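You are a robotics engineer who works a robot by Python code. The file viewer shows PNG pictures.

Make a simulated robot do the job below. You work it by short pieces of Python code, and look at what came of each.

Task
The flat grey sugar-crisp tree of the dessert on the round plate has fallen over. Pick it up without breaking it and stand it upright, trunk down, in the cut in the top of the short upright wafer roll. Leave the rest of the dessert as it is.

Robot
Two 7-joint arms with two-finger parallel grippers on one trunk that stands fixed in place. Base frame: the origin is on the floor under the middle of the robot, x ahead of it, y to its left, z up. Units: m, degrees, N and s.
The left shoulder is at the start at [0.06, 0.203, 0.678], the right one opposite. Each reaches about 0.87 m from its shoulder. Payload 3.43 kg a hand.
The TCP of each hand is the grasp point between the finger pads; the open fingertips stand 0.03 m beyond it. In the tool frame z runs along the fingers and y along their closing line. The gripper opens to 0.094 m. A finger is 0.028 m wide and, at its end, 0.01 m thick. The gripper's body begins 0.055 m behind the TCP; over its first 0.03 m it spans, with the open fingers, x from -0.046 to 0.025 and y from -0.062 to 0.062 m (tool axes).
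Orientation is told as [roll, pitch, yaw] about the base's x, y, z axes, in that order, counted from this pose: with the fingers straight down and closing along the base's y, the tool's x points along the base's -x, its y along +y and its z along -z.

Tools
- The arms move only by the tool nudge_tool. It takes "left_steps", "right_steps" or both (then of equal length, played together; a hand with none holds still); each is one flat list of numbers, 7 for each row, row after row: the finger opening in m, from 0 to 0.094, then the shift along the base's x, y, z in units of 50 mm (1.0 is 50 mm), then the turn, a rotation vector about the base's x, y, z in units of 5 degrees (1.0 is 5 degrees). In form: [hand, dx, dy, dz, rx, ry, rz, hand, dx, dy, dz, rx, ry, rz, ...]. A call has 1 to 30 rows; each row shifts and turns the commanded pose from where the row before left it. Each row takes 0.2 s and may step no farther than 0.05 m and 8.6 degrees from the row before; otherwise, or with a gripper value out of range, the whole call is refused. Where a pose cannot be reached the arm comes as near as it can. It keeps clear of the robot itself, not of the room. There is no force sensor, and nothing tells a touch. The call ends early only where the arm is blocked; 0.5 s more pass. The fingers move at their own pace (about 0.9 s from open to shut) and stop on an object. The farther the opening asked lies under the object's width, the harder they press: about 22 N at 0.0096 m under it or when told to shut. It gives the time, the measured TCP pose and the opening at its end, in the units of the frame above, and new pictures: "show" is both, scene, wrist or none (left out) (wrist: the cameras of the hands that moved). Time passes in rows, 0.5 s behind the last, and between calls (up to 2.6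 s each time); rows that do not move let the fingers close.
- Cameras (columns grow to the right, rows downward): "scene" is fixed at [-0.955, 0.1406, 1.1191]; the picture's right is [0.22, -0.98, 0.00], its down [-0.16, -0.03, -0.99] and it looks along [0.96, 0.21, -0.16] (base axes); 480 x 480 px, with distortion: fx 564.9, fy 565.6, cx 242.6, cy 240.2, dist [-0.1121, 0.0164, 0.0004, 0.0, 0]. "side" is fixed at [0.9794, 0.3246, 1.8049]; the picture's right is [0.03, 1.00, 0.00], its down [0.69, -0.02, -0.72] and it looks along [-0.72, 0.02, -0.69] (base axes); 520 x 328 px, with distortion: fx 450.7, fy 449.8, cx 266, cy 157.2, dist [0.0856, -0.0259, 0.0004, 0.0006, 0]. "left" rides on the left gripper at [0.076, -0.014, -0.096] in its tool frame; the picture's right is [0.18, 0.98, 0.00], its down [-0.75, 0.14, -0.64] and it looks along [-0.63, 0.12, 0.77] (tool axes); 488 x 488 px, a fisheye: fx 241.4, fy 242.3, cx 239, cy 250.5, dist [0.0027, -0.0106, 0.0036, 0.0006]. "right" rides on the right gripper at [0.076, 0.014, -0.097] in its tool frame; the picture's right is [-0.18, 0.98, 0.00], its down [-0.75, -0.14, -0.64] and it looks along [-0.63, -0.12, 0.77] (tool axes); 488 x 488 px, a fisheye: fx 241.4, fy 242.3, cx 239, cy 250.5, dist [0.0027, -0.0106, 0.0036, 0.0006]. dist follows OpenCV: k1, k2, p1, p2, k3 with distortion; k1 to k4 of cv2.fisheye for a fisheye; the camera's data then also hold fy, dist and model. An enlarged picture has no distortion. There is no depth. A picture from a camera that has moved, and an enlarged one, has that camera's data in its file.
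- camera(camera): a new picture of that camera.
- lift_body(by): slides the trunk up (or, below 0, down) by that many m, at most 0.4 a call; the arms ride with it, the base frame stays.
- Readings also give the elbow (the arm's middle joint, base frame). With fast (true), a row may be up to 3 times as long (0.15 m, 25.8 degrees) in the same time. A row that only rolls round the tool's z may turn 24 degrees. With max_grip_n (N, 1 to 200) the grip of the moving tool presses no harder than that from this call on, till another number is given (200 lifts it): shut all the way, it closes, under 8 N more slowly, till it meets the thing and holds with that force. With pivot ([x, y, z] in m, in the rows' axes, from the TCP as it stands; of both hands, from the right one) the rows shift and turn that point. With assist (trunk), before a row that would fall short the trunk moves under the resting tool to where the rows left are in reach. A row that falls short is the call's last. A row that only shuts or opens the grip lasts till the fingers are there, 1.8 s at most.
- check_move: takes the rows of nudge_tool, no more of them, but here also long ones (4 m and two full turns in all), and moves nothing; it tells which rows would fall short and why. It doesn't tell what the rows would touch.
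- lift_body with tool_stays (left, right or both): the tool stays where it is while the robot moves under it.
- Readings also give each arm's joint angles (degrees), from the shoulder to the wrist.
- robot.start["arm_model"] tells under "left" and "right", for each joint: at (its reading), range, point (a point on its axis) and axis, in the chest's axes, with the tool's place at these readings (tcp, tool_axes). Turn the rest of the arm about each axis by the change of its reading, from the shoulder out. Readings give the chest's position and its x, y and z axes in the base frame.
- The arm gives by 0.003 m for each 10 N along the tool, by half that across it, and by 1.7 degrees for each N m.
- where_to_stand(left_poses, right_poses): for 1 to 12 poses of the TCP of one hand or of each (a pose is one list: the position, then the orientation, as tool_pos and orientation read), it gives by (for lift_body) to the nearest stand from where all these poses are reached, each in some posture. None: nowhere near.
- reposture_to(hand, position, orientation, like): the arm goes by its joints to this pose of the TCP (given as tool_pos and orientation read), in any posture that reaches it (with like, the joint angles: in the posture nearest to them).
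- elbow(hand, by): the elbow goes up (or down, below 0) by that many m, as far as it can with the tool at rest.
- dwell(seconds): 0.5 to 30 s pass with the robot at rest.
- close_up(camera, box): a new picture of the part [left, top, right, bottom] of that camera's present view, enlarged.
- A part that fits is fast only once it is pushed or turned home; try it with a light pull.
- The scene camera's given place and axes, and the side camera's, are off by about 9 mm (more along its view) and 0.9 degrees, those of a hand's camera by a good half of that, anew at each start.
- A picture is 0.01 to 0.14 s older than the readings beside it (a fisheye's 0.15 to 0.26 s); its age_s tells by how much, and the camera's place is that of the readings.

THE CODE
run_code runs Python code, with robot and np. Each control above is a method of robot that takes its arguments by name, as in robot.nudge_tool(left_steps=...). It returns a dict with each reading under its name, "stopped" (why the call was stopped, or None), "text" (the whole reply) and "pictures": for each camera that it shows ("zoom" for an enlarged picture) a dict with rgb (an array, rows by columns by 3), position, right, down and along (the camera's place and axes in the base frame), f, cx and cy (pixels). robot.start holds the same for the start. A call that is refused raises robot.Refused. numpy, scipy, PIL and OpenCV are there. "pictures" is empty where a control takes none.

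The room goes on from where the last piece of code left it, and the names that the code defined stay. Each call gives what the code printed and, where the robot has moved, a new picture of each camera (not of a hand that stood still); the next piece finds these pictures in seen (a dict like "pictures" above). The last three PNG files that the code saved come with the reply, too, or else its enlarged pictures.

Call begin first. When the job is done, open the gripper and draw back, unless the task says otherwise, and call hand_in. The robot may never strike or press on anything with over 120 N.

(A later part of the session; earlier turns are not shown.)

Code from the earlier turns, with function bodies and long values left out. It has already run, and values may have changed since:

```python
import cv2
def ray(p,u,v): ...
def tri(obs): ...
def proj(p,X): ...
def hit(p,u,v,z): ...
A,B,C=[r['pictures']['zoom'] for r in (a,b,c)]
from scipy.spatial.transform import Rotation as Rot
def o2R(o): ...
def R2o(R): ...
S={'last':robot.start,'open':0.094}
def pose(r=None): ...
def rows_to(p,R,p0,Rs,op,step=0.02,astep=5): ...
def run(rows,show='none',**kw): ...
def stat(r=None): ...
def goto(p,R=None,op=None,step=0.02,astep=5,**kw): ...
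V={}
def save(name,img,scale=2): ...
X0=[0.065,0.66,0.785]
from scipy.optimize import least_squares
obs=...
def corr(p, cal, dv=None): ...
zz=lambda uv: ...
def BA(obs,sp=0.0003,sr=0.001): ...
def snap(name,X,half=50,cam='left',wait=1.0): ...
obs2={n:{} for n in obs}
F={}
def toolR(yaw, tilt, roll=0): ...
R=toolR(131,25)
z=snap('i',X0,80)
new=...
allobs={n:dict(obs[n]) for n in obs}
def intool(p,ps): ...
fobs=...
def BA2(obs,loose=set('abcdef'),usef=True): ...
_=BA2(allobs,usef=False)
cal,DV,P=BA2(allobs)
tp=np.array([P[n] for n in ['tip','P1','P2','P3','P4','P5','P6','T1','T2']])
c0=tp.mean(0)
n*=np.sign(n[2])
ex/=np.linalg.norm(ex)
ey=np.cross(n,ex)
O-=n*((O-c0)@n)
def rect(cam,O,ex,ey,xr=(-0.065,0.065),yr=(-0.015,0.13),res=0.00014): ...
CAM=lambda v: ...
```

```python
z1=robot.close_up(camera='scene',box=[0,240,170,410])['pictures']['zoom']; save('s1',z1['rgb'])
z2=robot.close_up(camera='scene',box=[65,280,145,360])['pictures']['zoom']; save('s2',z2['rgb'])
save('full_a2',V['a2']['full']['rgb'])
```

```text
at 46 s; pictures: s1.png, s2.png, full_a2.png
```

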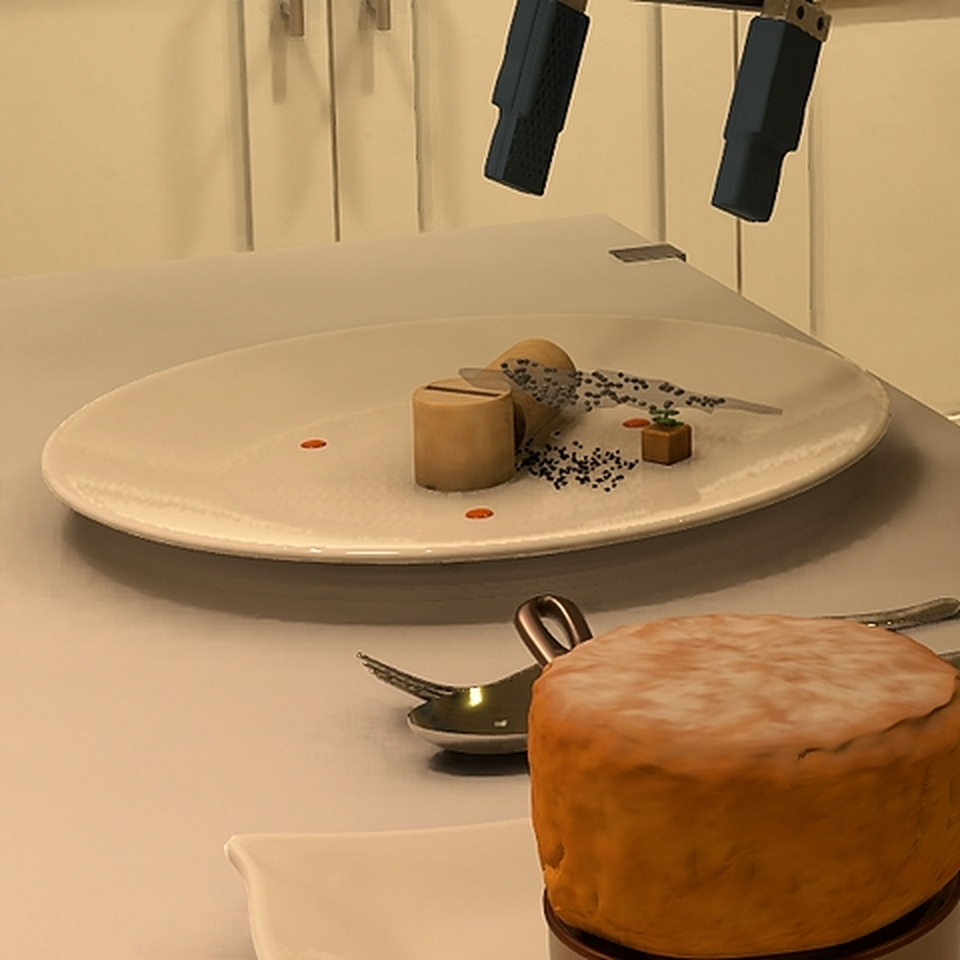

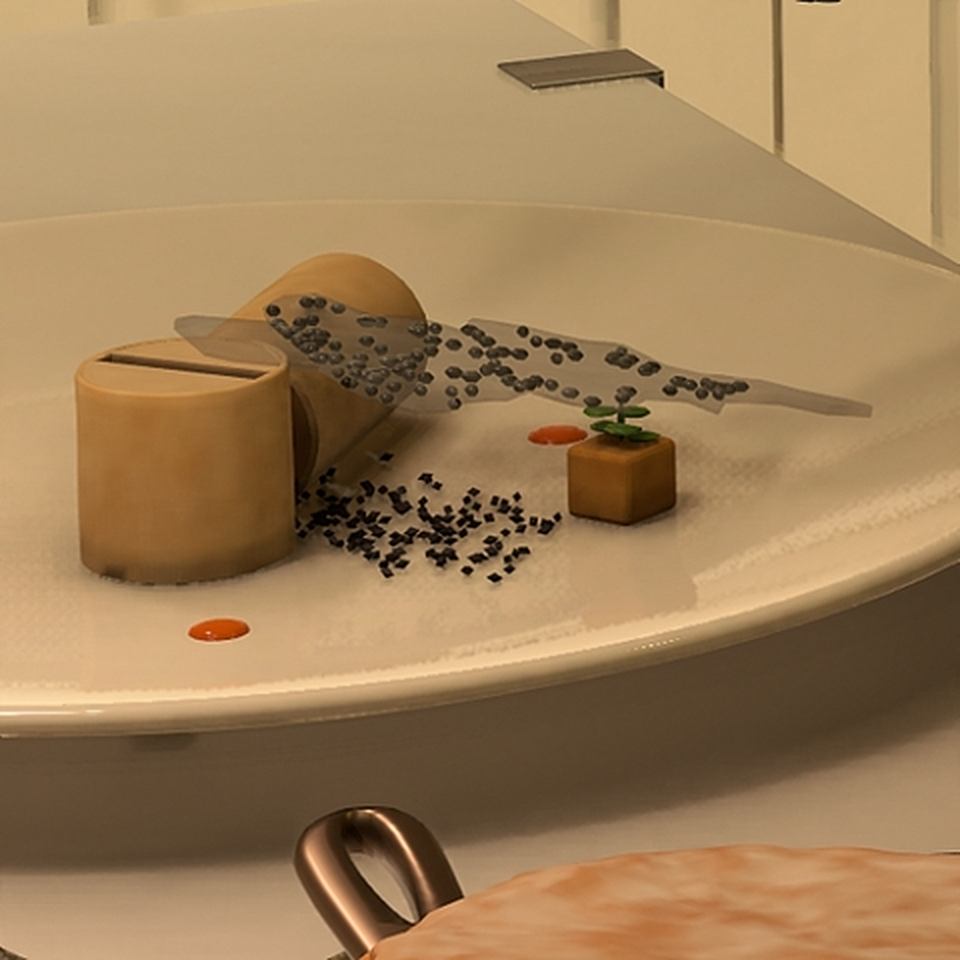

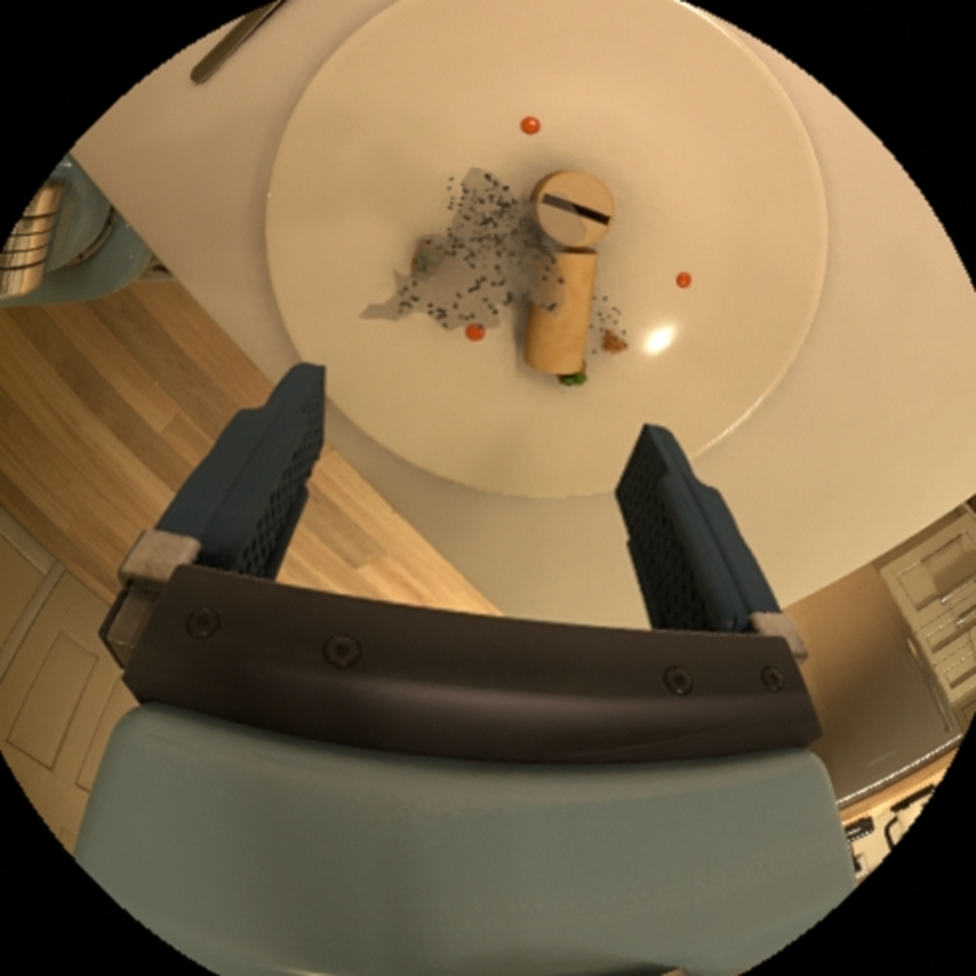

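```python
rim=[(corr(V['a2']['full'],cal,DV['a2']),[(267,220),(300,100),(395,3),(828,220),(790,110),(790,360),(710,445),(550,497),(420,468),(330,400),(285,320)]),
(corr(F[0.094]['z'],cal),[(830,400),(700,160),(600,65),(400,2),(100,40),(0,95)]),
(CAM('g'),[(80,805),(300,872),(560,895),(900,842)]),(CAM('i'),[(0,797),(200,865),(420,885),(790,825)])]
def res(x):
    return [np.linalg.norm(hit(c,*zz(uv),x[2])[:2]-x[:2])-x[3] for c,L in rim for uv in L]
s=least_squares(res,[0.05,0.68,0.775,0.15],x_scale=0.01);print(s.x,np.round(s.fun*1000,1));PL=s.x
def fitcam(p,pts):
    def r(x): return np.r_[np.concatenate([(proj(corr(p,x),P[k])[0]-zz(uv))/1.0 for k,uv in pts.items()]),x[:3]/0.016,x[3:]/0.009]
    s=least_squares(r,np.zeros(6),x_scale=0.001,loss='soft_l1');print(np.degrees(s.x[:3]),s.x[3:]*1000,np.round(s.fun[:-6],1));return s.x
calS=fitcam(z2,dict(tip=(872,411),D1=(219,629),D2=(558,434),S3=(98,362),S4=(111,354),S1=(253,378),S2=(267,369),P2=(720,413),P5=(470,320)))
up=lambda uv:(uv[0]*2+.5,uv[1]*2+.5)
calD=fitcam(B,dict(tip=up((137,197)),D1=up((199,94)),D2=up((223,208)),D3=up((345,145)),P1=up((182,93))))
# cube corners
for nm,o in {'cubeA':[(CAM('h'),*zz((535,230))),(CAM('e'),*zz((645,306))),(CAM('d'),*zz((342,279)))],
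 'cubeB':[(CAM('h'),*zz((607,280))),(CAM('d'),*zz((424,279))),(corr(z2,calS),*zz((628,526)))],
 'stem':[(CAM('e'),*zz((626,386))),(corr(z2,calS),*zz((621,405)))]}.items():
    X,e=tri(o);print(nm,X,e,np.round(np.array([(X-O)@ex,(X-O)@ey,(X-O)@n])*1000,1))
# lying roll: silhouette lines
sil=[('a',(541,715),(527,855)),('a',(713,578),(660,872)),('c',(671,780),(671,905)),('c',(822,620),(799,915)),('e',(162,408),(335,545)),('e',(52,565),(362,800)),('i',(322,205),(388,460)),('i',(118,285),(243,580)),('h',(232,520),(330,532)),('h',(275,705),(532,748)),('d',(245,682),(360,640)),('d',(300,829),(592,731))]
def res(x):
    a=np.array([0.06,x[0],x[1]]);d=np.array([1,x[2],0]);d/=np.linalg.norm(d);r=[]
    for v,p1,p2 in sil:
        for uv in (p1,p2):
            o,dd=ray(CAM(v),*zz(uv));m=np.cross(dd,d);m/=np.linalg.norm(m);r.append(abs((a-o)@m)-x[3])
    return r
s=least_squares(res,[0.69,0.772,0.2,0.015],x_scale=0.01);print(s.x,np.round(s.fun*1000,1));LR=s.x
```

```text
[0.057  0.693  0.7752 0.1499] [-0.4  0.7  1.5  2.4 -1.4 -1.6 -2.3 -0.3 -0.   0.4 -1.2 -0.6 -2.8  1.2  0.9  1.2  2.1 -0.4  2.6  0.6  0.7 -3.5  2.4 -0.9 -1.5]
[-0.0268  0.108  -0.9414] [ 0.7668  3.9802 -0.4661] [-0.9 -0.6 -0.2  1.1 -0.2  0.1 -0.9 -1.2  0.  -0.4  0.3 -0.   1.1  1.4 -0.4 -2.5 74.5 13.1]
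[0.2505 0.2377 0.3411] [3.4224 2.3344 2.2152] [ 1.4  0.7  0.3 -0.2 -1.   0.1 -0.5  0.2  0.1 -0.9]
cubeA [0.0783 0.6192 0.7605] [0.0005277885828533672, 0.00018088172803221397, 0.0003739308412728292] [ 17.1  85.4 -17.5]
cubeB [0.0659 0.6226 0.7591] [0.00012642204936864738, 0.0003584950331341563, 0.00035837246502761725] [ 23.5  74.8 -21.4]
stem [0.0744 0.6271 0.778 ] [5.312995780758759e-05, 5.312995780770825e-05] [14.1 73.4 -2.4]
[0.6925 0.7726 0.1609 0.0159] [-0.3 -0.3  0.   0.2 -0.1  0.2  0.   0.5 -0.1  0.7 -1.1 -0.1  0.3  0.4 -0.6  0.4 -0.5  0.9  0.7 -0.2 -0.5 -0.7 -0.1  0.1]
at 46 s; pictures: none, as the robot has not moved
```

```python
SC=(P['S1']+P['S2']+P['S3']+P['S4'])/4
camT=np.array([0.076,-0.014,-0.096])
def enh(im,g=0.45): return (255*(im/255.)**g).astype(np.uint8)
R=toolR(131,12)
goto([0.10,0.64,0.90],R)
for nm,off in (('k1',[0,0,0.175]),('k2',[0.002,-0.07,0.165])):
    p=SC+np.array(off)-R@camT; print(p)
    goto(p,R); z=snap(nm,SC,22); save(nm,enh(z['rgb']))
```

```text
t 48.7 pos [0.0995, 0.6418, 0.9009] ori [0.1, -11.7, 130.9] open 0.0939 q [65.3, -7.8, -7.0, 66.9, -16.8, 94.8, 54.6] elb [0.0515, 0.3148, 1.0052] chest [0.0019, 0.0018, 0.6776]
[-0.0389  0.7504  0.8887]
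t 50.9 pos [-0.0382, 0.7504, 0.8875] ori [0.0, -12.0, 131.0] open 0.0939 q [93.3, 21.5, -24.5, 22.5, 13.5, 106.9, 26.0] elb [0.0372, 0.4559, 0.9102] chest [0.0017, 0.0021, 0.6776]
[-0.0369  0.6804  0.8787]
t 53.2 pos [-0.037, 0.6803, 0.8781] ori [0.0, -12.1, 131.0] open 0.0939 q [78.7, -1.5, -24.3, 62.2, -1.9, 88.9, 28.9] elb [0.0497, 0.3482, 0.9939] chest [0.0017, 0.0019, 0.6775]
at 54 s; pictures: scene, left, side, k1.png, k2.png
```

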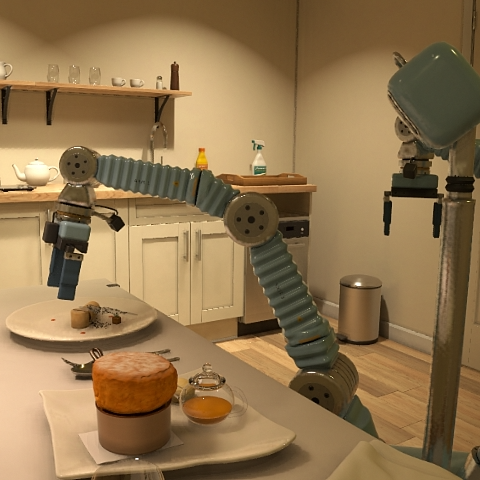

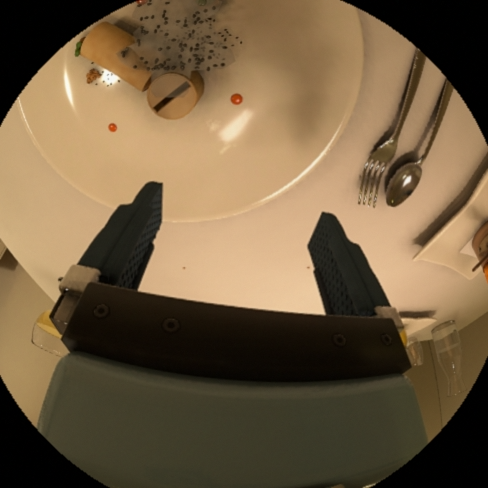

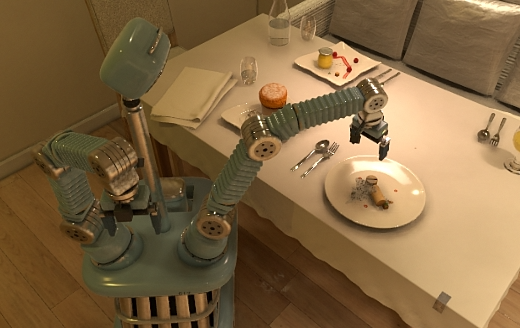

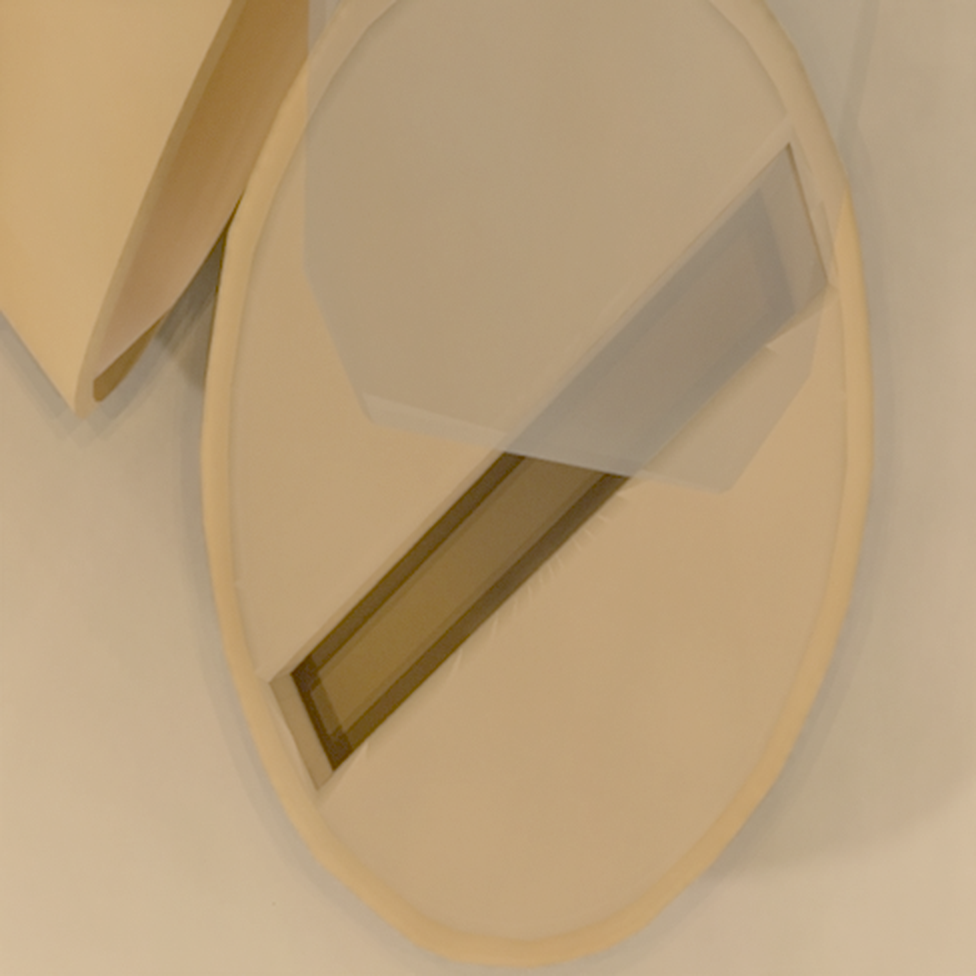

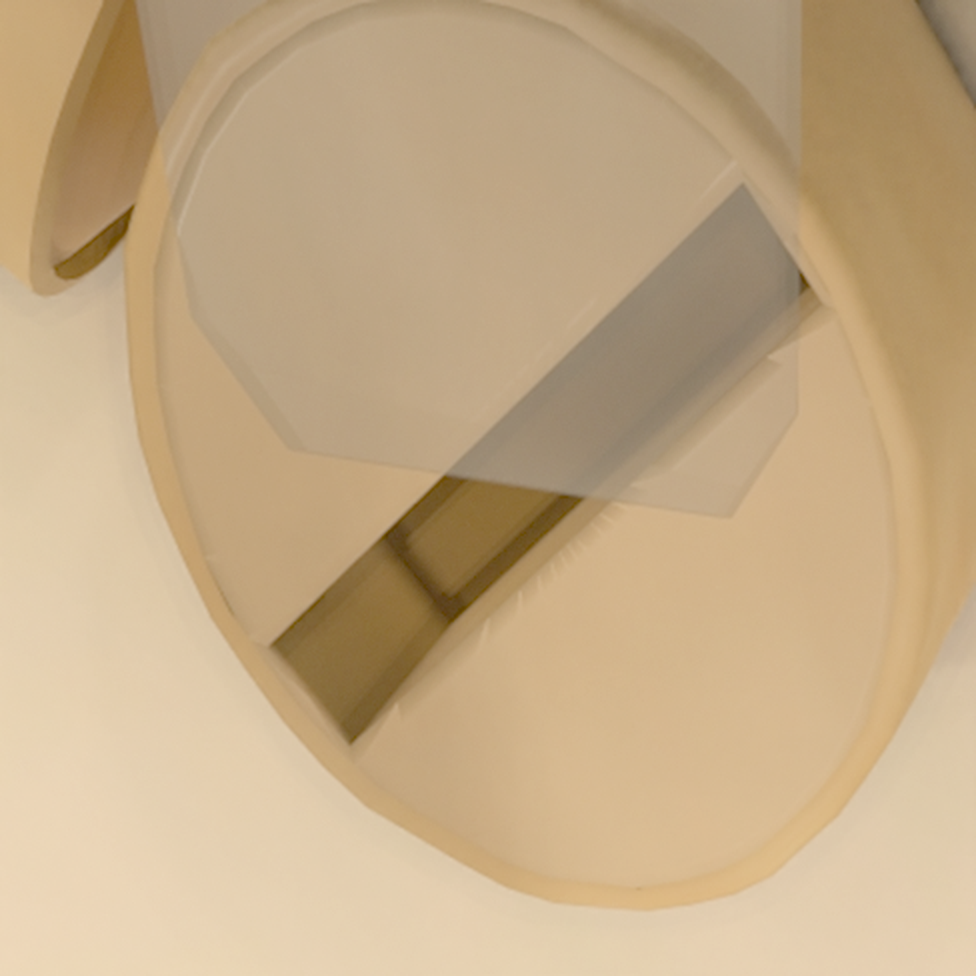

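```python
c=CAM('k2');top=hit(c,*zz((313,695)),0.7918);print('far end top',top)
for zt in np.arange(0.768,0.785,0.002): print(round(zt,3),hit(c,*zz((417,577)),zt))
c=CAM('k1');print([hit(c,*zz(uv),0.7918) for uv in ((292,675),(335,770),(757,190),(795,305),(272,682),(320,790),(790,143),(830,288))])
print('fixed frame check',ex@ey,np.cross(ex,ey),n)
def T2B(x,y,h=0): return O+(x*ex+y*ey+h*n)/1000
def design(alpha,beta,tc,nc,depth):
    a=np.radians(alpha);b=np.radians(beta)
    cn=np.cos(a)*ex+np.sin(a)*ey;ct=-np.sin(a)*ex+np.cos(a)*ey
    zt=-n*np.cos(b)-ct*np.sin(b);xt=ct*np.cos(b)-n*np.sin(b);yt=np.cross(zt,xt)
    R=np.stack([xt,yt,zt],1);G=O+(nc*cn+tc*ct)/1000
    return G+zt*(depth/1000-0.03),R
def clear(p,R,op):
    out={}
    for sy in (-1,1):
        pts=np.array([p+R@np.array([x,sy*(op/2+y),z]) for x in np.linspace(-.014,.014,8) for y in (0,.005,.012) for z in (0.03,0.025,0.02)])
        a=np.array([0.06,LR[0],LR[1]]);d=np.array([1,LR[2],0]);d/=np.linalg.norm(d)
        roll=(np.linalg.norm(np.cross(pts-a,d),axis=1)-LR[3]).min()
        r=np.linalg.norm(pts[:,:2]-PL[:2],axis=1);pl=(pts[:,2]-np.interp(r,[0,0.08,0.111,0.15],[0.758,0.758,0.769,0.776])).min()
        cube=(np.linalg.norm(pts[:,:2]-P0c,axis=1)-0.0095).min()
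        drop=np.linalg.norm(pts-P['D2'],axis=1).min()
        out[sy]=np.round(np.array([roll,pl,cube,drop])*1000,1)
    return out
P0c=np.array([0.0744,0.6271])
for al,be,tc,dp in ((0,15,68,9),(4,15,68,9),(8,15,68,9),(8,20,68,9),(8,20,70,9),(16.7,20,70,7),(16.7,25,70,7)):
    a=np.radians(al);L=np.array([-31.8,61]);Rr=np.array([26.6,69.4]);nn=np.array([np.cos(a),np.sin(a)])
    nc=(L@nn+Rr@nn)/2;w=Rr@nn-L@nn
    p,R=design(al,be,tc,nc,dp);print(al,be,tc,dp,'w',round(w,1),p,R2o(R),clear(p,R,w/1000+0.008))
```

```text
far end top [0.0364 0.7028 0.7918]
0.768 [0.0364 0.7057 0.768 ]
0.77 [0.0364 0.7048 0.77  ]
0.772 [0.0364 0.7039 0.772 ]
0.774 [0.0364 0.703  0.774 ]
0.776 [0.0364 0.7021 0.776 ]
0.778 [0.0363 0.7012 0.778 ]
0.78 [0.0363 0.7003 0.78  ]
0.782 [0.0363 0.6993 0.782 ]
0.784 [0.0363 0.6984 0.784 ]
[array([0.0372, 0.7012, 0.7918]), array([0.033 , 0.7015, 0.7918]), array([0.0349, 0.6733, 0.7918]), array([0.0308, 0.6734, 0.7918]), array([0.0377, 0.7023, 0.7918]), array([0.033 , 0.7027, 0.7918]), array([0.0351, 0.6714, 0.7918]), array([0.0301, 0.6718, 0.7918])]
fixed frame check -1.3403689366683629e-17 [ 0.1553 -0.1614  0.9746] [ 0.1553 -0.1614  0.9746]
0 15 68 9 w 58.4 [0.0898 0.6353 0.8002] [ -0.3039 -27.9385 135.2148] {-1: array([-0.5,  9.2, 40.5,  8.6]), 1: array([43.8,  5.9,  6.9, 65.8])}
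4 15 68 9 w 58.8 [0.0902 0.6357 0.8002] [ -1.3156 -27.8839 139.5869] {-1: array([-1.8,  9.8, 41.2, 10.1]), 1: array([46.2,  4.6,  6.5, 64.9])}
8 15 68 9 w 59.0 [0.0908 0.636  0.8001] [ -2.3188 -27.7613 143.9536] {-1: array([-2.5, 10.3, 41.6, 11.8]), 1: array([48.7,  3.3,  6. , 63.7])}
8 20 68 9 w 59.0 [0.0921 0.6351 0.7992] [ -2.4399 -32.757  144.1938] {-1: array([-1.5,  9.6, 41.6, 12. ]), 1: array([48.8,  3. ,  5.9, 63.8])}
8 20 70 9 w 59.0 [0.0936 0.6339 0.7988] [ -2.4399 -32.757  144.1938] {-1: array([-0.8,  9.2, 41.6, 10.6]), 1: array([50.2,  2.1,  5.9, 63.5])}
16.7 20 70 7 w 58.4 [0.097  0.634  0.8002] [ -4.6682 -32.2489 153.8711] {-1: array([ 0.1, 11.7, 41.4, 14.4]), 1: array([56.2,  0.7,  5. , 60. ])}
16.7 25 70 7 w 58.4 [0.0985 0.6333 0.799 ] [ -4.9593 -37.2313 154.3815] {-1: array([ 0.8, 11. , 41.3, 14.6]), 1: array([56.5,  0.3,  4.9, 60.1])}
at 54 s; pictures: none, as the robot has not moved
```

```python
import itertools
out=[]
for al,be,tcx,dp in itertools.product((-6,-3,0,3,6,9),(5,10,15,20),(2,4,6,8),(6,7,8,9)):
    a=np.radians(al);nn=np.array([np.cos(a),np.sin(a)]);tt=np.array([-np.sin(a),np.cos(a)])
    nc=(L@nn+Rr@nn)/2;w=Rr@nn-L@nn;tc=(L@tt+Rr@tt)/2+tcx
    p,R=design(al,be,tc,nc,dp);cl=clear(p,R,w/1000+0.007)
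    lc=[R.T@(T2B(*q)-p)*1000 for q in (L,Rr)]
    dm=min(30-q[2] for q in lc);em=min(14-abs(q[0]) for q in lc)
    out.append((min(cl[-1][0]+1,cl[1][1],dm-3,em-2),al,be,round(tc,1),dp,round(nc,1),round(w,1),cl[-1][0],cl[1][1],cl[-1][3],round(dm,1),round(em,1)))
out.sort(reverse=True)
for o in out[:25]: print([round(float(x),1) for x in o])
```

```text
[2.9, -6.0, 10.0, 66.6, 8.0, -9.4, 57.2, 2.1, 9.7, 9.8, 6.4, 4.9]
[2.8, -6.0, 20.0, 66.6, 9.0, -9.4, 57.2, 2.4, 8.1, 7.3, 5.8, 5.3]
[2.8, -6.0, 5.0, 66.6, 7.0, -9.4, 57.2, 2.4, 11.2, 11.9, 6.2, 4.8]
[2.8, -6.0, 15.0, 66.6, 9.0, -9.4, 57.2, 1.8, 8.4, 7.9, 6.6, 5.1]
[2.8, -6.0, 5.0, 66.6, 8.0, -9.4, 57.2, 1.8, 10.3, 10.9, 7.2, 4.8]
[2.7, -3.0, 20.0, 69.0, 9.0, -6.0, 57.9, 2.3, 6.1, 7.1, 5.7, 4.9]
[2.6, -6.0, 15.0, 66.6, 8.0, -9.4, 57.2, 2.5, 9.2, 8.8, 5.6, 5.1]
[2.6, -3.0, 15.0, 69.0, 9.0, -6.0, 57.9, 1.7, 6.4, 7.7, 6.5, 4.6]
[2.5, -3.0, 15.0, 69.0, 8.0, -6.0, 57.9, 2.5, 7.2, 8.7, 5.5, 4.6]
[2.4, -3.0, 10.0, 69.0, 8.0, -6.0, 57.9, 2.0, 7.7, 9.7, 6.3, 4.4]
[2.4, 0.0, 20.0, 71.2, 9.0, -2.6, 58.4, 2.3, 4.2, 7.0, 5.5, 4.4]
[2.4, -3.0, 10.0, 69.0, 9.0, -6.0, 57.9, 1.4, 6.9, 8.7, 7.3, 4.4]
[2.4, -3.0, 10.0, 67.0, 7.0, -6.0, 57.9, 1.4, 9.5, 10.8, 5.7, 6.4]
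[2.4, -6.0, 10.0, 66.6, 9.0, -9.4, 57.2, 1.4, 8.8, 8.8, 7.4, 4.9]
[2.4, -6.0, 10.0, 66.6, 7.0, -9.4, 57.2, 2.7, 10.5, 10.8, 5.4, 4.9]
[2.4, -3.0, 20.0, 67.0, 8.0, -6.0, 57.9, 2.0, 7.7, 8.5, 5.4, 6.7]
[2.3, -3.0, 5.0, 67.0, 6.0, -6.0, 57.9, 1.5, 11.0, 12.8, 5.3, 6.3]
[2.3, -3.0, 5.0, 69.0, 8.0, -6.0, 57.9, 1.7, 8.3, 10.9, 7.2, 4.3]
[2.3, -3.0, 5.0, 69.0, 7.0, -6.0, 57.9, 2.3, 9.2, 11.9, 6.2, 4.3]
[2.3, -3.0, 10.0, 69.0, 7.0, -6.0, 57.9, 2.6, 8.5, 10.7, 5.3, 4.4]
[2.3, 6.0, 10.0, 73.1, 7.0, 4.2, 59.0, 1.3, 3.9, 11.1, 5.4, 5.0]
[2.3, 3.0, 10.0, 71.2, 7.0, 0.8, 58.8, 1.3, 5.7, 10.8, 5.5, 5.5]
[2.3, 0.0, 10.0, 69.2, 7.0, -2.6, 58.4, 1.3, 7.5, 10.7, 5.6, 5.9]
[2.3, -6.0, 5.0, 66.6, 9.0, -9.4, 57.2, 1.3, 9.4, 10.0, 8.2, 4.8]
[2.3, 0.0, 5.0, 69.2, 6.0, -2.6, 58.4, 1.5, 9.1, 12.8, 5.3, 5.8]
at 54 s; pictures: none, as the robot has not moved
```

```python
al=-1;a=np.radians(al);nn=np.array([np.cos(a),np.sin(a)]);nc=(L@nn+Rr@nn)/2
pG,RG=design(al,15,69.5,nc,8);print(pG,R2o(RG),clear(pG,RG,0.066))
Rtree=np.stack([ex,ey,n],1)
tR=RG.T@Rtree;tO=RG.T@(O-pG);print('tree in tool',tO,tR)
sd=(P['S3']+P['S4']-P['S1']-P['S2']);sd[2]=0;sd/=np.linalg.norm(sd);print(sd)
def target(sgn,h,tR,tO,c=None):
    Rt=np.stack([sgn*sd,[0,0,1.],np.cross(sgn*sd,[0,0,1.])],1)
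    R=Rt@tR.T;c=SC if c is None else c
    return c+np.array([0,0,h])-R@tO,R
def chk(seq):
    p0,Rs=pose();rows=[]
    for p,R in seq:
        rows+=rows_to(p,R,p0,Rs,0.066,step=1,astep=400);p0,Rs=p,R
    r=robot.check_move(left_steps=[float(x) for row in rows for x in row]);print(r['text'])
for sgn in (1,-1):
    pI,RI=target(sgn,-0.018,tR,tO);print(sgn,pI,R2o(RI),RI[:,2],'rot',np.linalg.norm(Rot.from_matrix(RI@RG.T).as_rotvec(degrees=True)))
    zup=np.array([0,0,1.])
    chk([(pG+0.08*zup,RG),(pG,RG),(pG+0.12*zup,RG),(pI+0.12*zup,RI),(pI,RI),(pI-0.08*RI[:,2],RI)])
    print(robot.where_to_stand(left_poses=[[*map(float,pG),*map(float,R2o(RG))],[*map(float,pI),*map(float,R2o(RI))]])['text'])
```

```text
[0.0911 0.6337 0.8007] [ -0.0504 -27.9415 134.1214] {-1: array([ 1.6,  9.7, 40.1,  8.8]), 1: array([44.8,  6.3,  6.9, 66. ])}
tree in tool [-0.0671  0.0037  0.04  ] [[ 0.0169  0.9658 -0.2588]
 [ 0.9998 -0.0175 -0.    ]
 [-0.0045 -0.2588 -0.9659]]
[0.0902 0.9959 0.    ]
1 [0.0545 0.684  0.8491] [-3.8583 74.9675 -8.9011] [-0.9624  0.0826 -0.2588] rot 155.74715341724638
left hand would fall short: row 4 (row 4: joint 6 at its end (1 is at the shoulder); short by 0.047 m and 91.0 degrees; another posture of the arm reaches the last pose; with assist the robot looks for a place from which the rows are in reach)
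by: 0.0
-1 [0.0126 0.6927 0.8491] [ -3.8583  74.9675 171.0989] [ 0.9624 -0.0826 -0.2588] rot 108.18985517640064
left hand would fall short: row 4 (row 4: joint 6 at its end (1 is at the shoulder); short by 0.057 m and 56.0 degrees; another posture of the arm reaches the last pose; with assist the robot looks for a place from which the rows are in reach)
by: 0.0
at 54 s; pictures: scene, side
```

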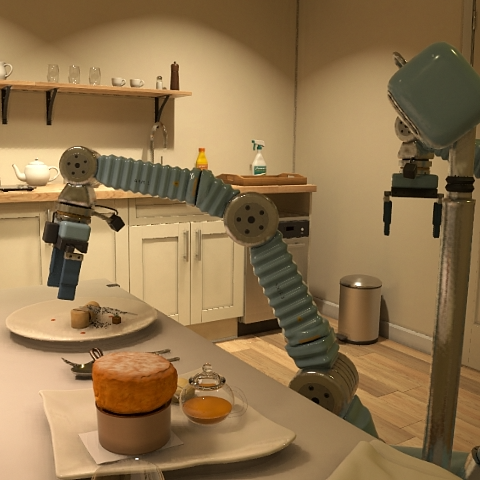

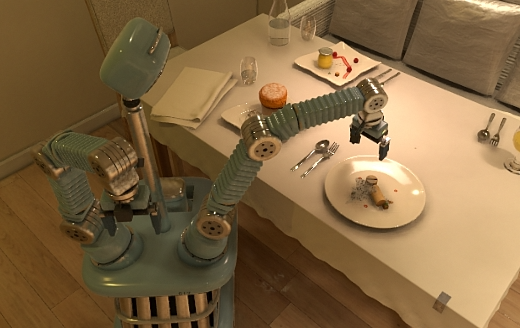

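```python
pI,RI=target(1,-0.018,tR,tO)
W1=np.array([0.09,0.60,0.92])
chk([(pG+0.08*zup,RG),(pG,RG),(pG+0.10*zup,RG),(W1,o2R([0,-15,60])),(W1,o2R([0,0,-9])),(W1+[0,0.02,0],o2R([0,40,-9])),(W1+[0,0.04,0],RI),(pI+0.07*zup,RI),(pI,RI),(pI-0.08*RI[:,2],RI)])
pI2,RI2=target(-1,-0.018,tR,tO)
chk([(pG+0.08*zup,RG),(pG,RG),(pG+0.10*zup,RG),(W1,o2R([0,-15,171])),(W1+[-0.05,0,0],o2R([0,30,171])),(W1+[-0.07,0.02,0],RI2),(pI2+0.07*zup,RI2),(pI2,RI2),(pI2-0.08*RI2[:,2],RI2)])
```

```text
every row is in reach
every row is in reach
at 54 s; pictures: scene, side
```

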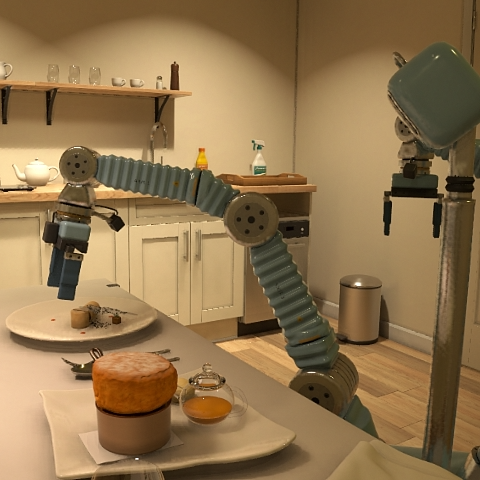

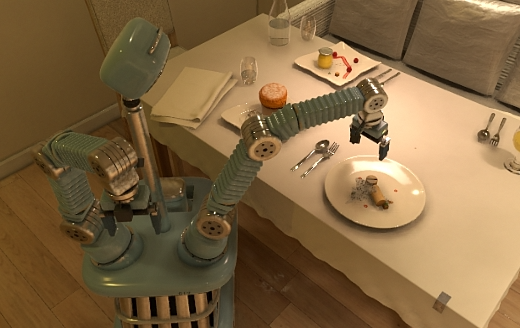

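```python
goto(pG+0.09*zup,RG,op=0.067)
r=run([[0.056,0,0,0,0,0,0]],max_grip_n=2);stat()
r=run([[0.0,0,0,0,0,0,0]],max_grip_n=2);stat()
S['last']=robot.dwell(seconds=1);stat()
r=run([[0.067,0,0,0,0,0,0]]);stat()
S['last']=robot.dwell(seconds=1);stat()
goto(pG+0.04*zup,RG,op=0.067,step=0.01)
z=snap('m',T2B(0,55),85);stat()
c=corr(z,cal);im=np.ascontiguousarray(z['rgb']).copy();im=cv2.resize(im,None,fx=2,fy=2,interpolation=cv2.INTER_CUBIC)
def mark(im,c,pts,col=(0,255,0),s=2):
    for uv in proj(c,pts): cv2.drawMarker(im,(int(round((uv[0]+.5)*s-.5)),int(round((uv[1]+.5)*s-.5))),col,cv2.MARKER_CROSS,7)
mark(im,c,list(P.values()));save('m',im,1)
```

```text
t 56.1 pos [0.0907, 0.6319, 0.8909] ori [-0.2, -28.1, 134.6] open 0.0671 q [74.1, -15.5, 6.3, 82.8, -31.2, 82.0, 66.3] elb [0.0462, 0.2668, 1.0155] chest [0.0019, 0.0017, 0.6774]
t 57.3 pos [0.0909, 0.632, 0.8908] ori [-0.1, -28.3, 134.3] open 0.0567 q [74.0, -15.6, 6.4, 83.1, -31.5, 81.7, 66.3] elb [0.0462, 0.2668, 1.0155] chest [0.0019, 0.0017, 0.6774]
t 61.1 pos [0.0912, 0.6316, 0.8908] ori [0.0, -28.2, 134.2] open 0.0002 q [73.9, -15.5, 6.4, 83.0, -31.5, 82.0, 66.3] elb [0.0462, 0.2668, 1.0155] chest [0.0019, 0.0017, 0.6774]
t 62.1 pos [0.0911, 0.6316, 0.8908] ori [0.0, -28.2, 134.2] open 0.0002 q [73.9, -15.5, 6.4, 83.0, -31.5, 82.0, 66.3] elb [0.0462, 0.2668, 1.0155] chest [0.0019, 0.0017, 0.6774]
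t 63.1 pos [0.0911, 0.6321, 0.891] ori [0.1, -27.9, 134.1] open 0.0668 q [73.9, -15.4, 6.3, 82.7, -31.4, 82.2, 66.2] elb [0.0477, 0.2682, 1.0147] chest [0.0019, 0.0017, 0.6774]
t 64.1 pos [0.0911, 0.6321, 0.8909] ori [0.1, -27.9, 134.2] open 0.0668 q [73.9, -15.4, 6.3, 82.7, -31.4, 82.2, 66.2] elb [0.0477, 0.2682, 1.0147] chest [0.0019, 0.0017, 0.6774]
t 65.8 pos [0.0913, 0.6345, 0.8397] ori [0.1, -28.1, 134.2] open 0.0668 q [73.9, -16.0, 5.2, 92.6, -32.2, 73.7, 70.3] elb [0.0487, 0.2631, 1.0181] chest [0.0019, 0.0017, 0.6774]
t 66.8 pos [0.0914, 0.6341, 0.84] ori [0.1, -27.9, 134.1] open 0.0668 q [73.9, -16.0, 5.2, 92.7, -32.2, 73.8, 70.3] elb [0.0475, 0.2655, 1.0175] chest [0.0019, 0.0017, 0.6774]
at 67 s; pictures: scene, left, side, m.png
```

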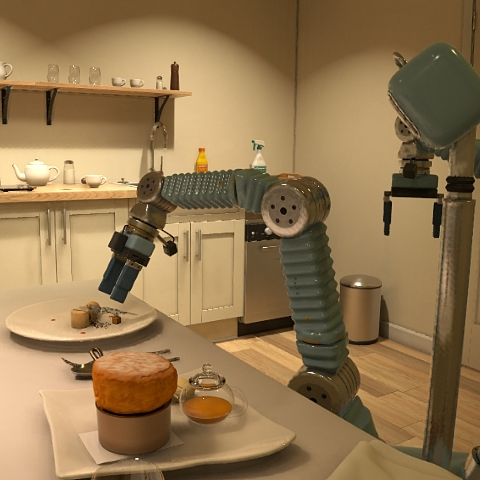

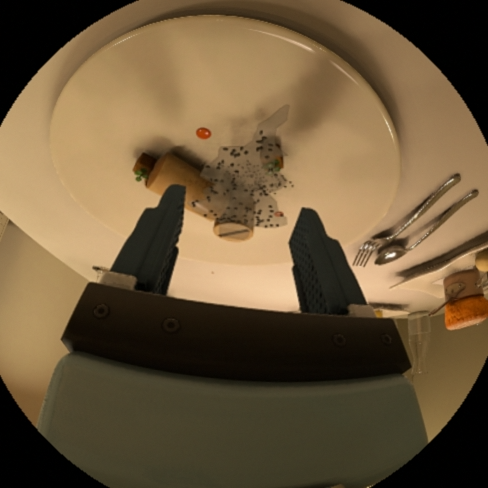

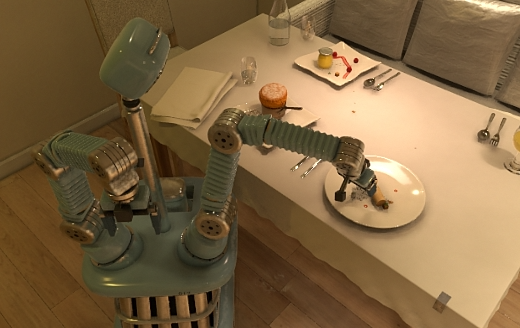

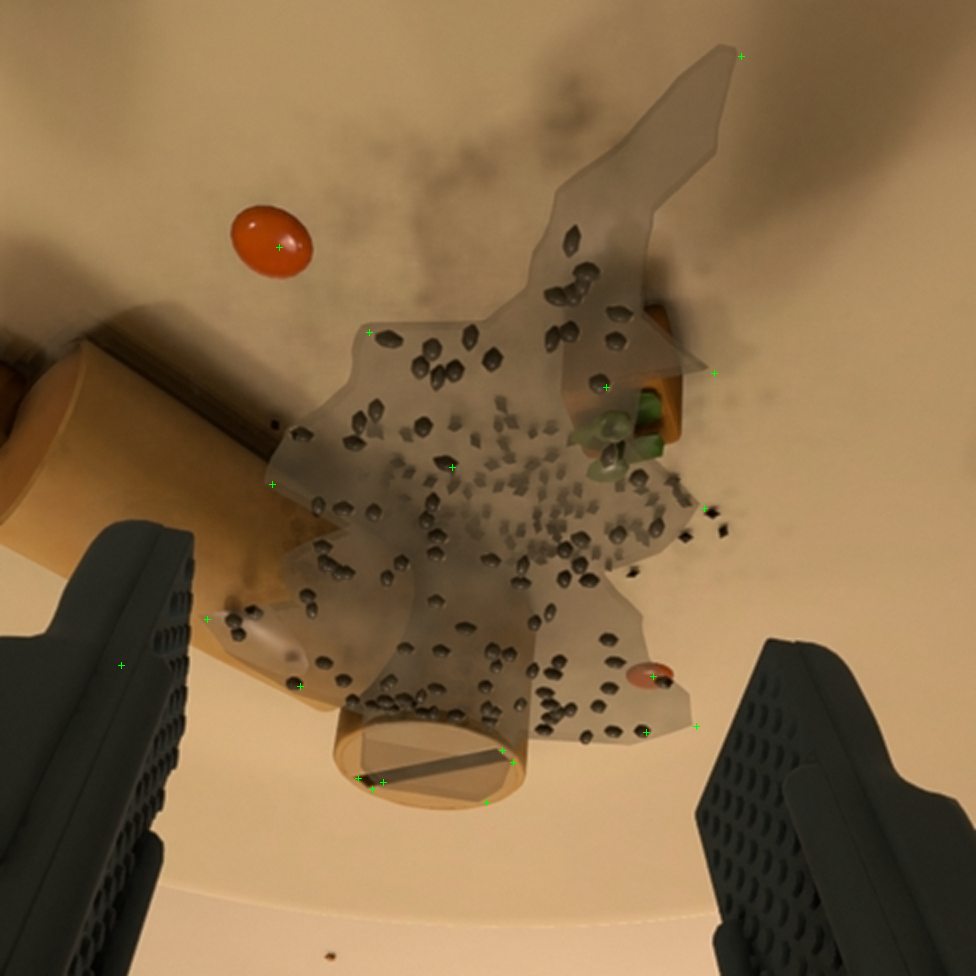

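```python
from scipy import ndimage as ndi
def rect0(cam,O,ex,ey,xr=(-0.05,0.05),yr=(-0.005,0.125),res=0.00014):
    xs=np.arange(xr[0],xr[1],res);ys=np.arange(yr[1],yr[0],-res)
    XX,YY=np.meshgrid(xs,ys);pts=O+XX.reshape(-1,1)*ex+YY.reshape(-1,1)*ey
    uv=proj(cam,pts).reshape(*XX.shape,2).astype(np.float32)
    return cv2.remap(np.ascontiguousarray(cam['rgb']),uv[...,0],uv[...,1],cv2.INTER_CUBIC)
def feat(im):
    g=np.log(im[...,0].astype(np.float32)+12)
    return cv2.GaussianBlur(g,(0,0),2)-cv2.GaussianBlur(g,(0,0),14)
stack=[feat(rect0(CAM(v),O,ex,ey)) for v in 'acdefgi']
TM=np.median(stack,0).astype(np.float32)
mn=(ndi.minimum_filter(cv2.GaussianBlur(TM,(0,0),3),25)==cv2.GaussianBlur(TM,(0,0),3))&(cv2.GaussianBlur(TM,(0,0),3)<-0.2)
KP=np.array([(u,v) for v,u in zip(*np.nonzero(mn)) if 30<v<770 and 30<u<680]);print(len(KP))
px2t=lambda uv:np.c_[-0.05+uv[:,0]*0.00014,0.125-uv[:,1]*0.00014,np.zeros(len(uv))]
cs=[intool(V[k]['z'],V[k]['pose']) for k in V if k not in 'abcdef' and k!='v1']
CT={k:np.mean([c[k] for c in cs],0) for k in ('position','right','down','along')};print(CT)
def tcam(z,cl=None):
    q=dict(z);q.update(CT);return corr(q,calT if cl is None else cl)
fo=[(F[op]['z'],F[op]['op'],sx,sy,uv) for op,sx,sy,uv in fobs]+[(V['m']['z'],0.0668,1,-1,(193,533)),(V['m']['z'],0.0668,1,1,(768,640)),(V['m']['z'],0.0668,-1,1,(696,815))]
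def res(x): return np.r_[np.concatenate([(proj(tcam(z,x[:6]),[sx*x[6],sy*(op/2+x[7]),0.03])[0]-zz(uv))/0.7 for z,op,sx,sy,uv in fo]),(x[:3]-cal[:3])/0.003,(x[3:6]-cal[3:])/0.001,(x[6]-0.014)/0.001,x[7]/0.001]
s=least_squares(res,np.r_[cal,0.014,0.001],x_scale=0.001);calT=s.x[:6];print(np.degrees(calT[:3]),s.x[3:]*1000,np.round(s.fun,1))
def track(cam,t0,Rt0,verbose=True,search=(30,10,6)):
    t,Rt=t0.copy(),Rt0.copy()
    for sr in search:
        f=feat(rect0(cam,t,Rt[:,0],Rt[:,1]));f=cv2.copyMakeBorder(f,60,60,60,60,cv2.BORDER_CONSTANT,0);h=28
        a_,b_=[],[]
        for u,v in KP:
            m=cv2.matchTemplate(f[v+60-h-sr:v+60+h+sr+1,u+60-h-sr:u+60+h+sr+1],TM[v-h:v+h+1,u-h:u+h+1],cv2.TM_CCOEFF_NORMED)
            _,mx,_,(i,j)=cv2.minMaxLoc(m)
            if mx>0.6 and 0<i<2*sr and 0<j<2*sr:
                di=0.5*(m[j,i-1]-m[j,i+1])/(m[j,i-1]-2*mx+m[j,i+1]);dj=0.5*(m[j-1,i]-m[j+1,i])/(m[j-1,i]-2*mx+m[j+1,i])
                a_.append((u,v));b_.append((u+i-sr+di,v+j-sr+dj))
        if len(a_)<6: print('track failed',len(a_));return t,Rt
        A_=px2t(np.array(a_,float));uv=proj(cam,t+px2t(np.array(b_))@Rt.T)
        def r(x): return (proj(cam,t+x[3:]+A_@(Rot.from_rotvec(x[:3]).as_matrix()@Rt).T)-uv).ravel()
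        s=least_squares(r,np.zeros(6),loss='cauchy',f_scale=0.7 if sr<20 else 2,x_scale=[.01]*3+[.001]*3)
        t=t+s.x[3:];Rt=Rot.from_rotvec(s.x[:3]).as_matrix()@Rt
    if verbose: print('tracked',len(a_),'med px',np.round(np.median(abs(s.fun)),2))
    return t,Rt
def vis_tool(z):
    p,R=pose();t,Rt=track(tcam(z),R.T@(O-p),R.T@Rtree)
    Rv=Rtree@Rt.T;pv=O-Rv@t
    print('L,R in tool',(t+Rt@np.r_[L,0]/1000)*1000,(t+Rt@np.r_[Rr,0]/1000)*1000)
    print('vis',pv,R2o(Rv),'read',p,R2o(R));return pv,Rv,t,Rt
pv,Rv,t_,Rt_=vis_tool(V['m']['z'])
print('want L,R',(tO+tR@np.r_[L,0]/1000)*1000,(tO+tR@np.r_[Rr,0]/1000)*1000)
im=np.clip(128+TM*200,0,255).astype(np.uint8);im=cv2.cvtColor(im,cv2.COLOR_GRAY2RGB)
for u,v in KP: cv2.circle(im,(int(u),int(v)),3,(255,0,0),-1)
save('tm',im,1)
```

```text
87
{'position': array([ 0.0761, -0.0139, -0.096 ]), 'right': array([0.1843, 0.9829, 0.0008]), 'down': array([-0.7534,  0.1417, -0.6421]), 'along': array([-0.6313,  0.1178,  0.7666])}
[ 0.6067  0.113  -0.5641] [-1.5493  0.44    3.4508 13.5746  1.008 ] [-0.4 -0.   0.1  0.6  0.3  0.4  0.5 -0.1  0.5  0.5  0.4 -0.3 -0.2  0.1 -0.2  0.5 -0.2  0.2 -0.2 -0.7 -0.6 -0.7 -0.  -0.1 -0.6 -0.1  0.6  0.  -0.4
  1. ]
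tracked 85 med px 0.09
L,R in tool [  9.142  -29.6692  58.5707] [18.4012 28.5665 56.5739]
vis [0.0911 0.6336 0.8396] [  0.446  -27.8203 133.9466] read [0.0914 0.6341 0.84  ] [  0.1 -27.9 134.1]
want L,R [ -8.7554 -29.1223  24.346 ] [ 0.3416 29.1223 21.9085]
at 67 s; pictures: tm.png
```

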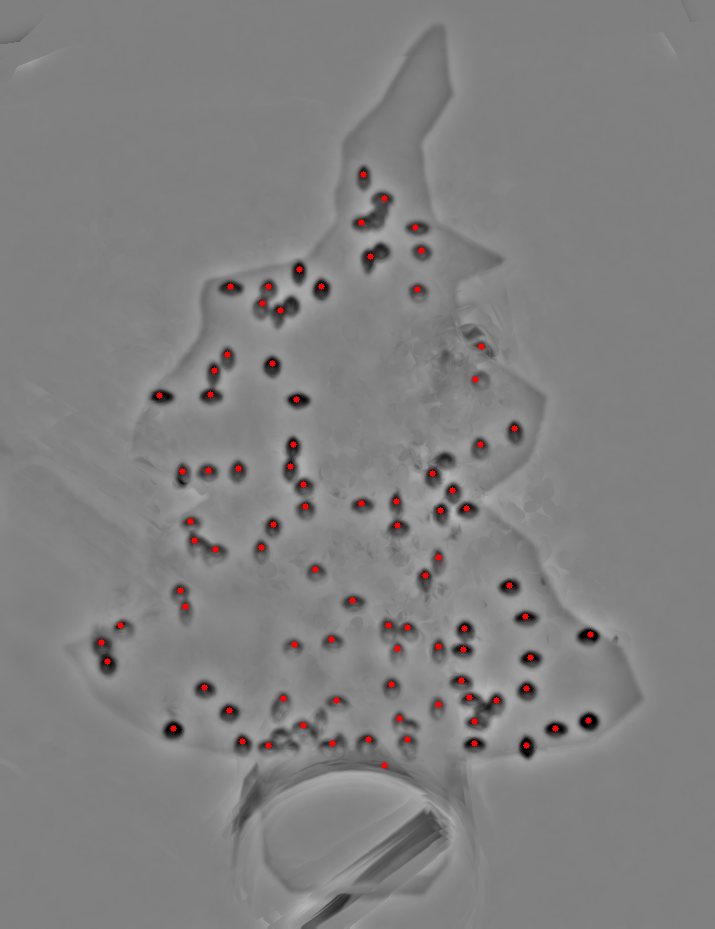

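```python
def rel(pfrom,Rfrom,pto,Rto,step=0.005,astep=3,**kw):
    r=run(rows_to(pto,Rto,pfrom,Rfrom,S['open'],step,astep),**kw);return r
rel(pv,Rv,pG+0.014*zup,RG)
z=snap('m',T2B(0,55),100);stat()
pv,Rv,t_,Rt_=vis_tool(z);print('err',(pv-pG)*1000,clear(pv-0.014*zup,Rv,0.0668))
save('m',z['rgb'])
z2=robot.close_up(camera='scene',box=[65,275,145,355])['pictures']['zoom']; save('s2',z2['rgb'])
```

```text
t 69.3 pos [0.0905, 0.6336, 0.8146] ori [-0.7, -28.2, 134.5] open 0.0668 q [74.0, -16.3, 4.9, 97.4, -32.8, 69.1, 72.7] elb [0.0456, 0.2641, 1.0166] chest [0.0019, 0.0017, 0.6774]
tracked 82 med px 0.09
L,R in tool [ -2.5284 -29.2393  36.8709] [ 6.4167 29.0227 34.2943]
vis [0.0913 0.6333 0.8146] [ -0.2552 -28.0057 134.2877] read [0.0905 0.6336 0.8146] [ -0.7 -28.2 134.5]
err [ 0.1597 -0.4562 13.8681] {-1: array([ 1.8,  9.6, 40.4,  8.8]), 1: array([45.5,  5.8,  7.4, 66.4])}
at 69 s; pictures: scene, left, side, m.png, s2.png
```

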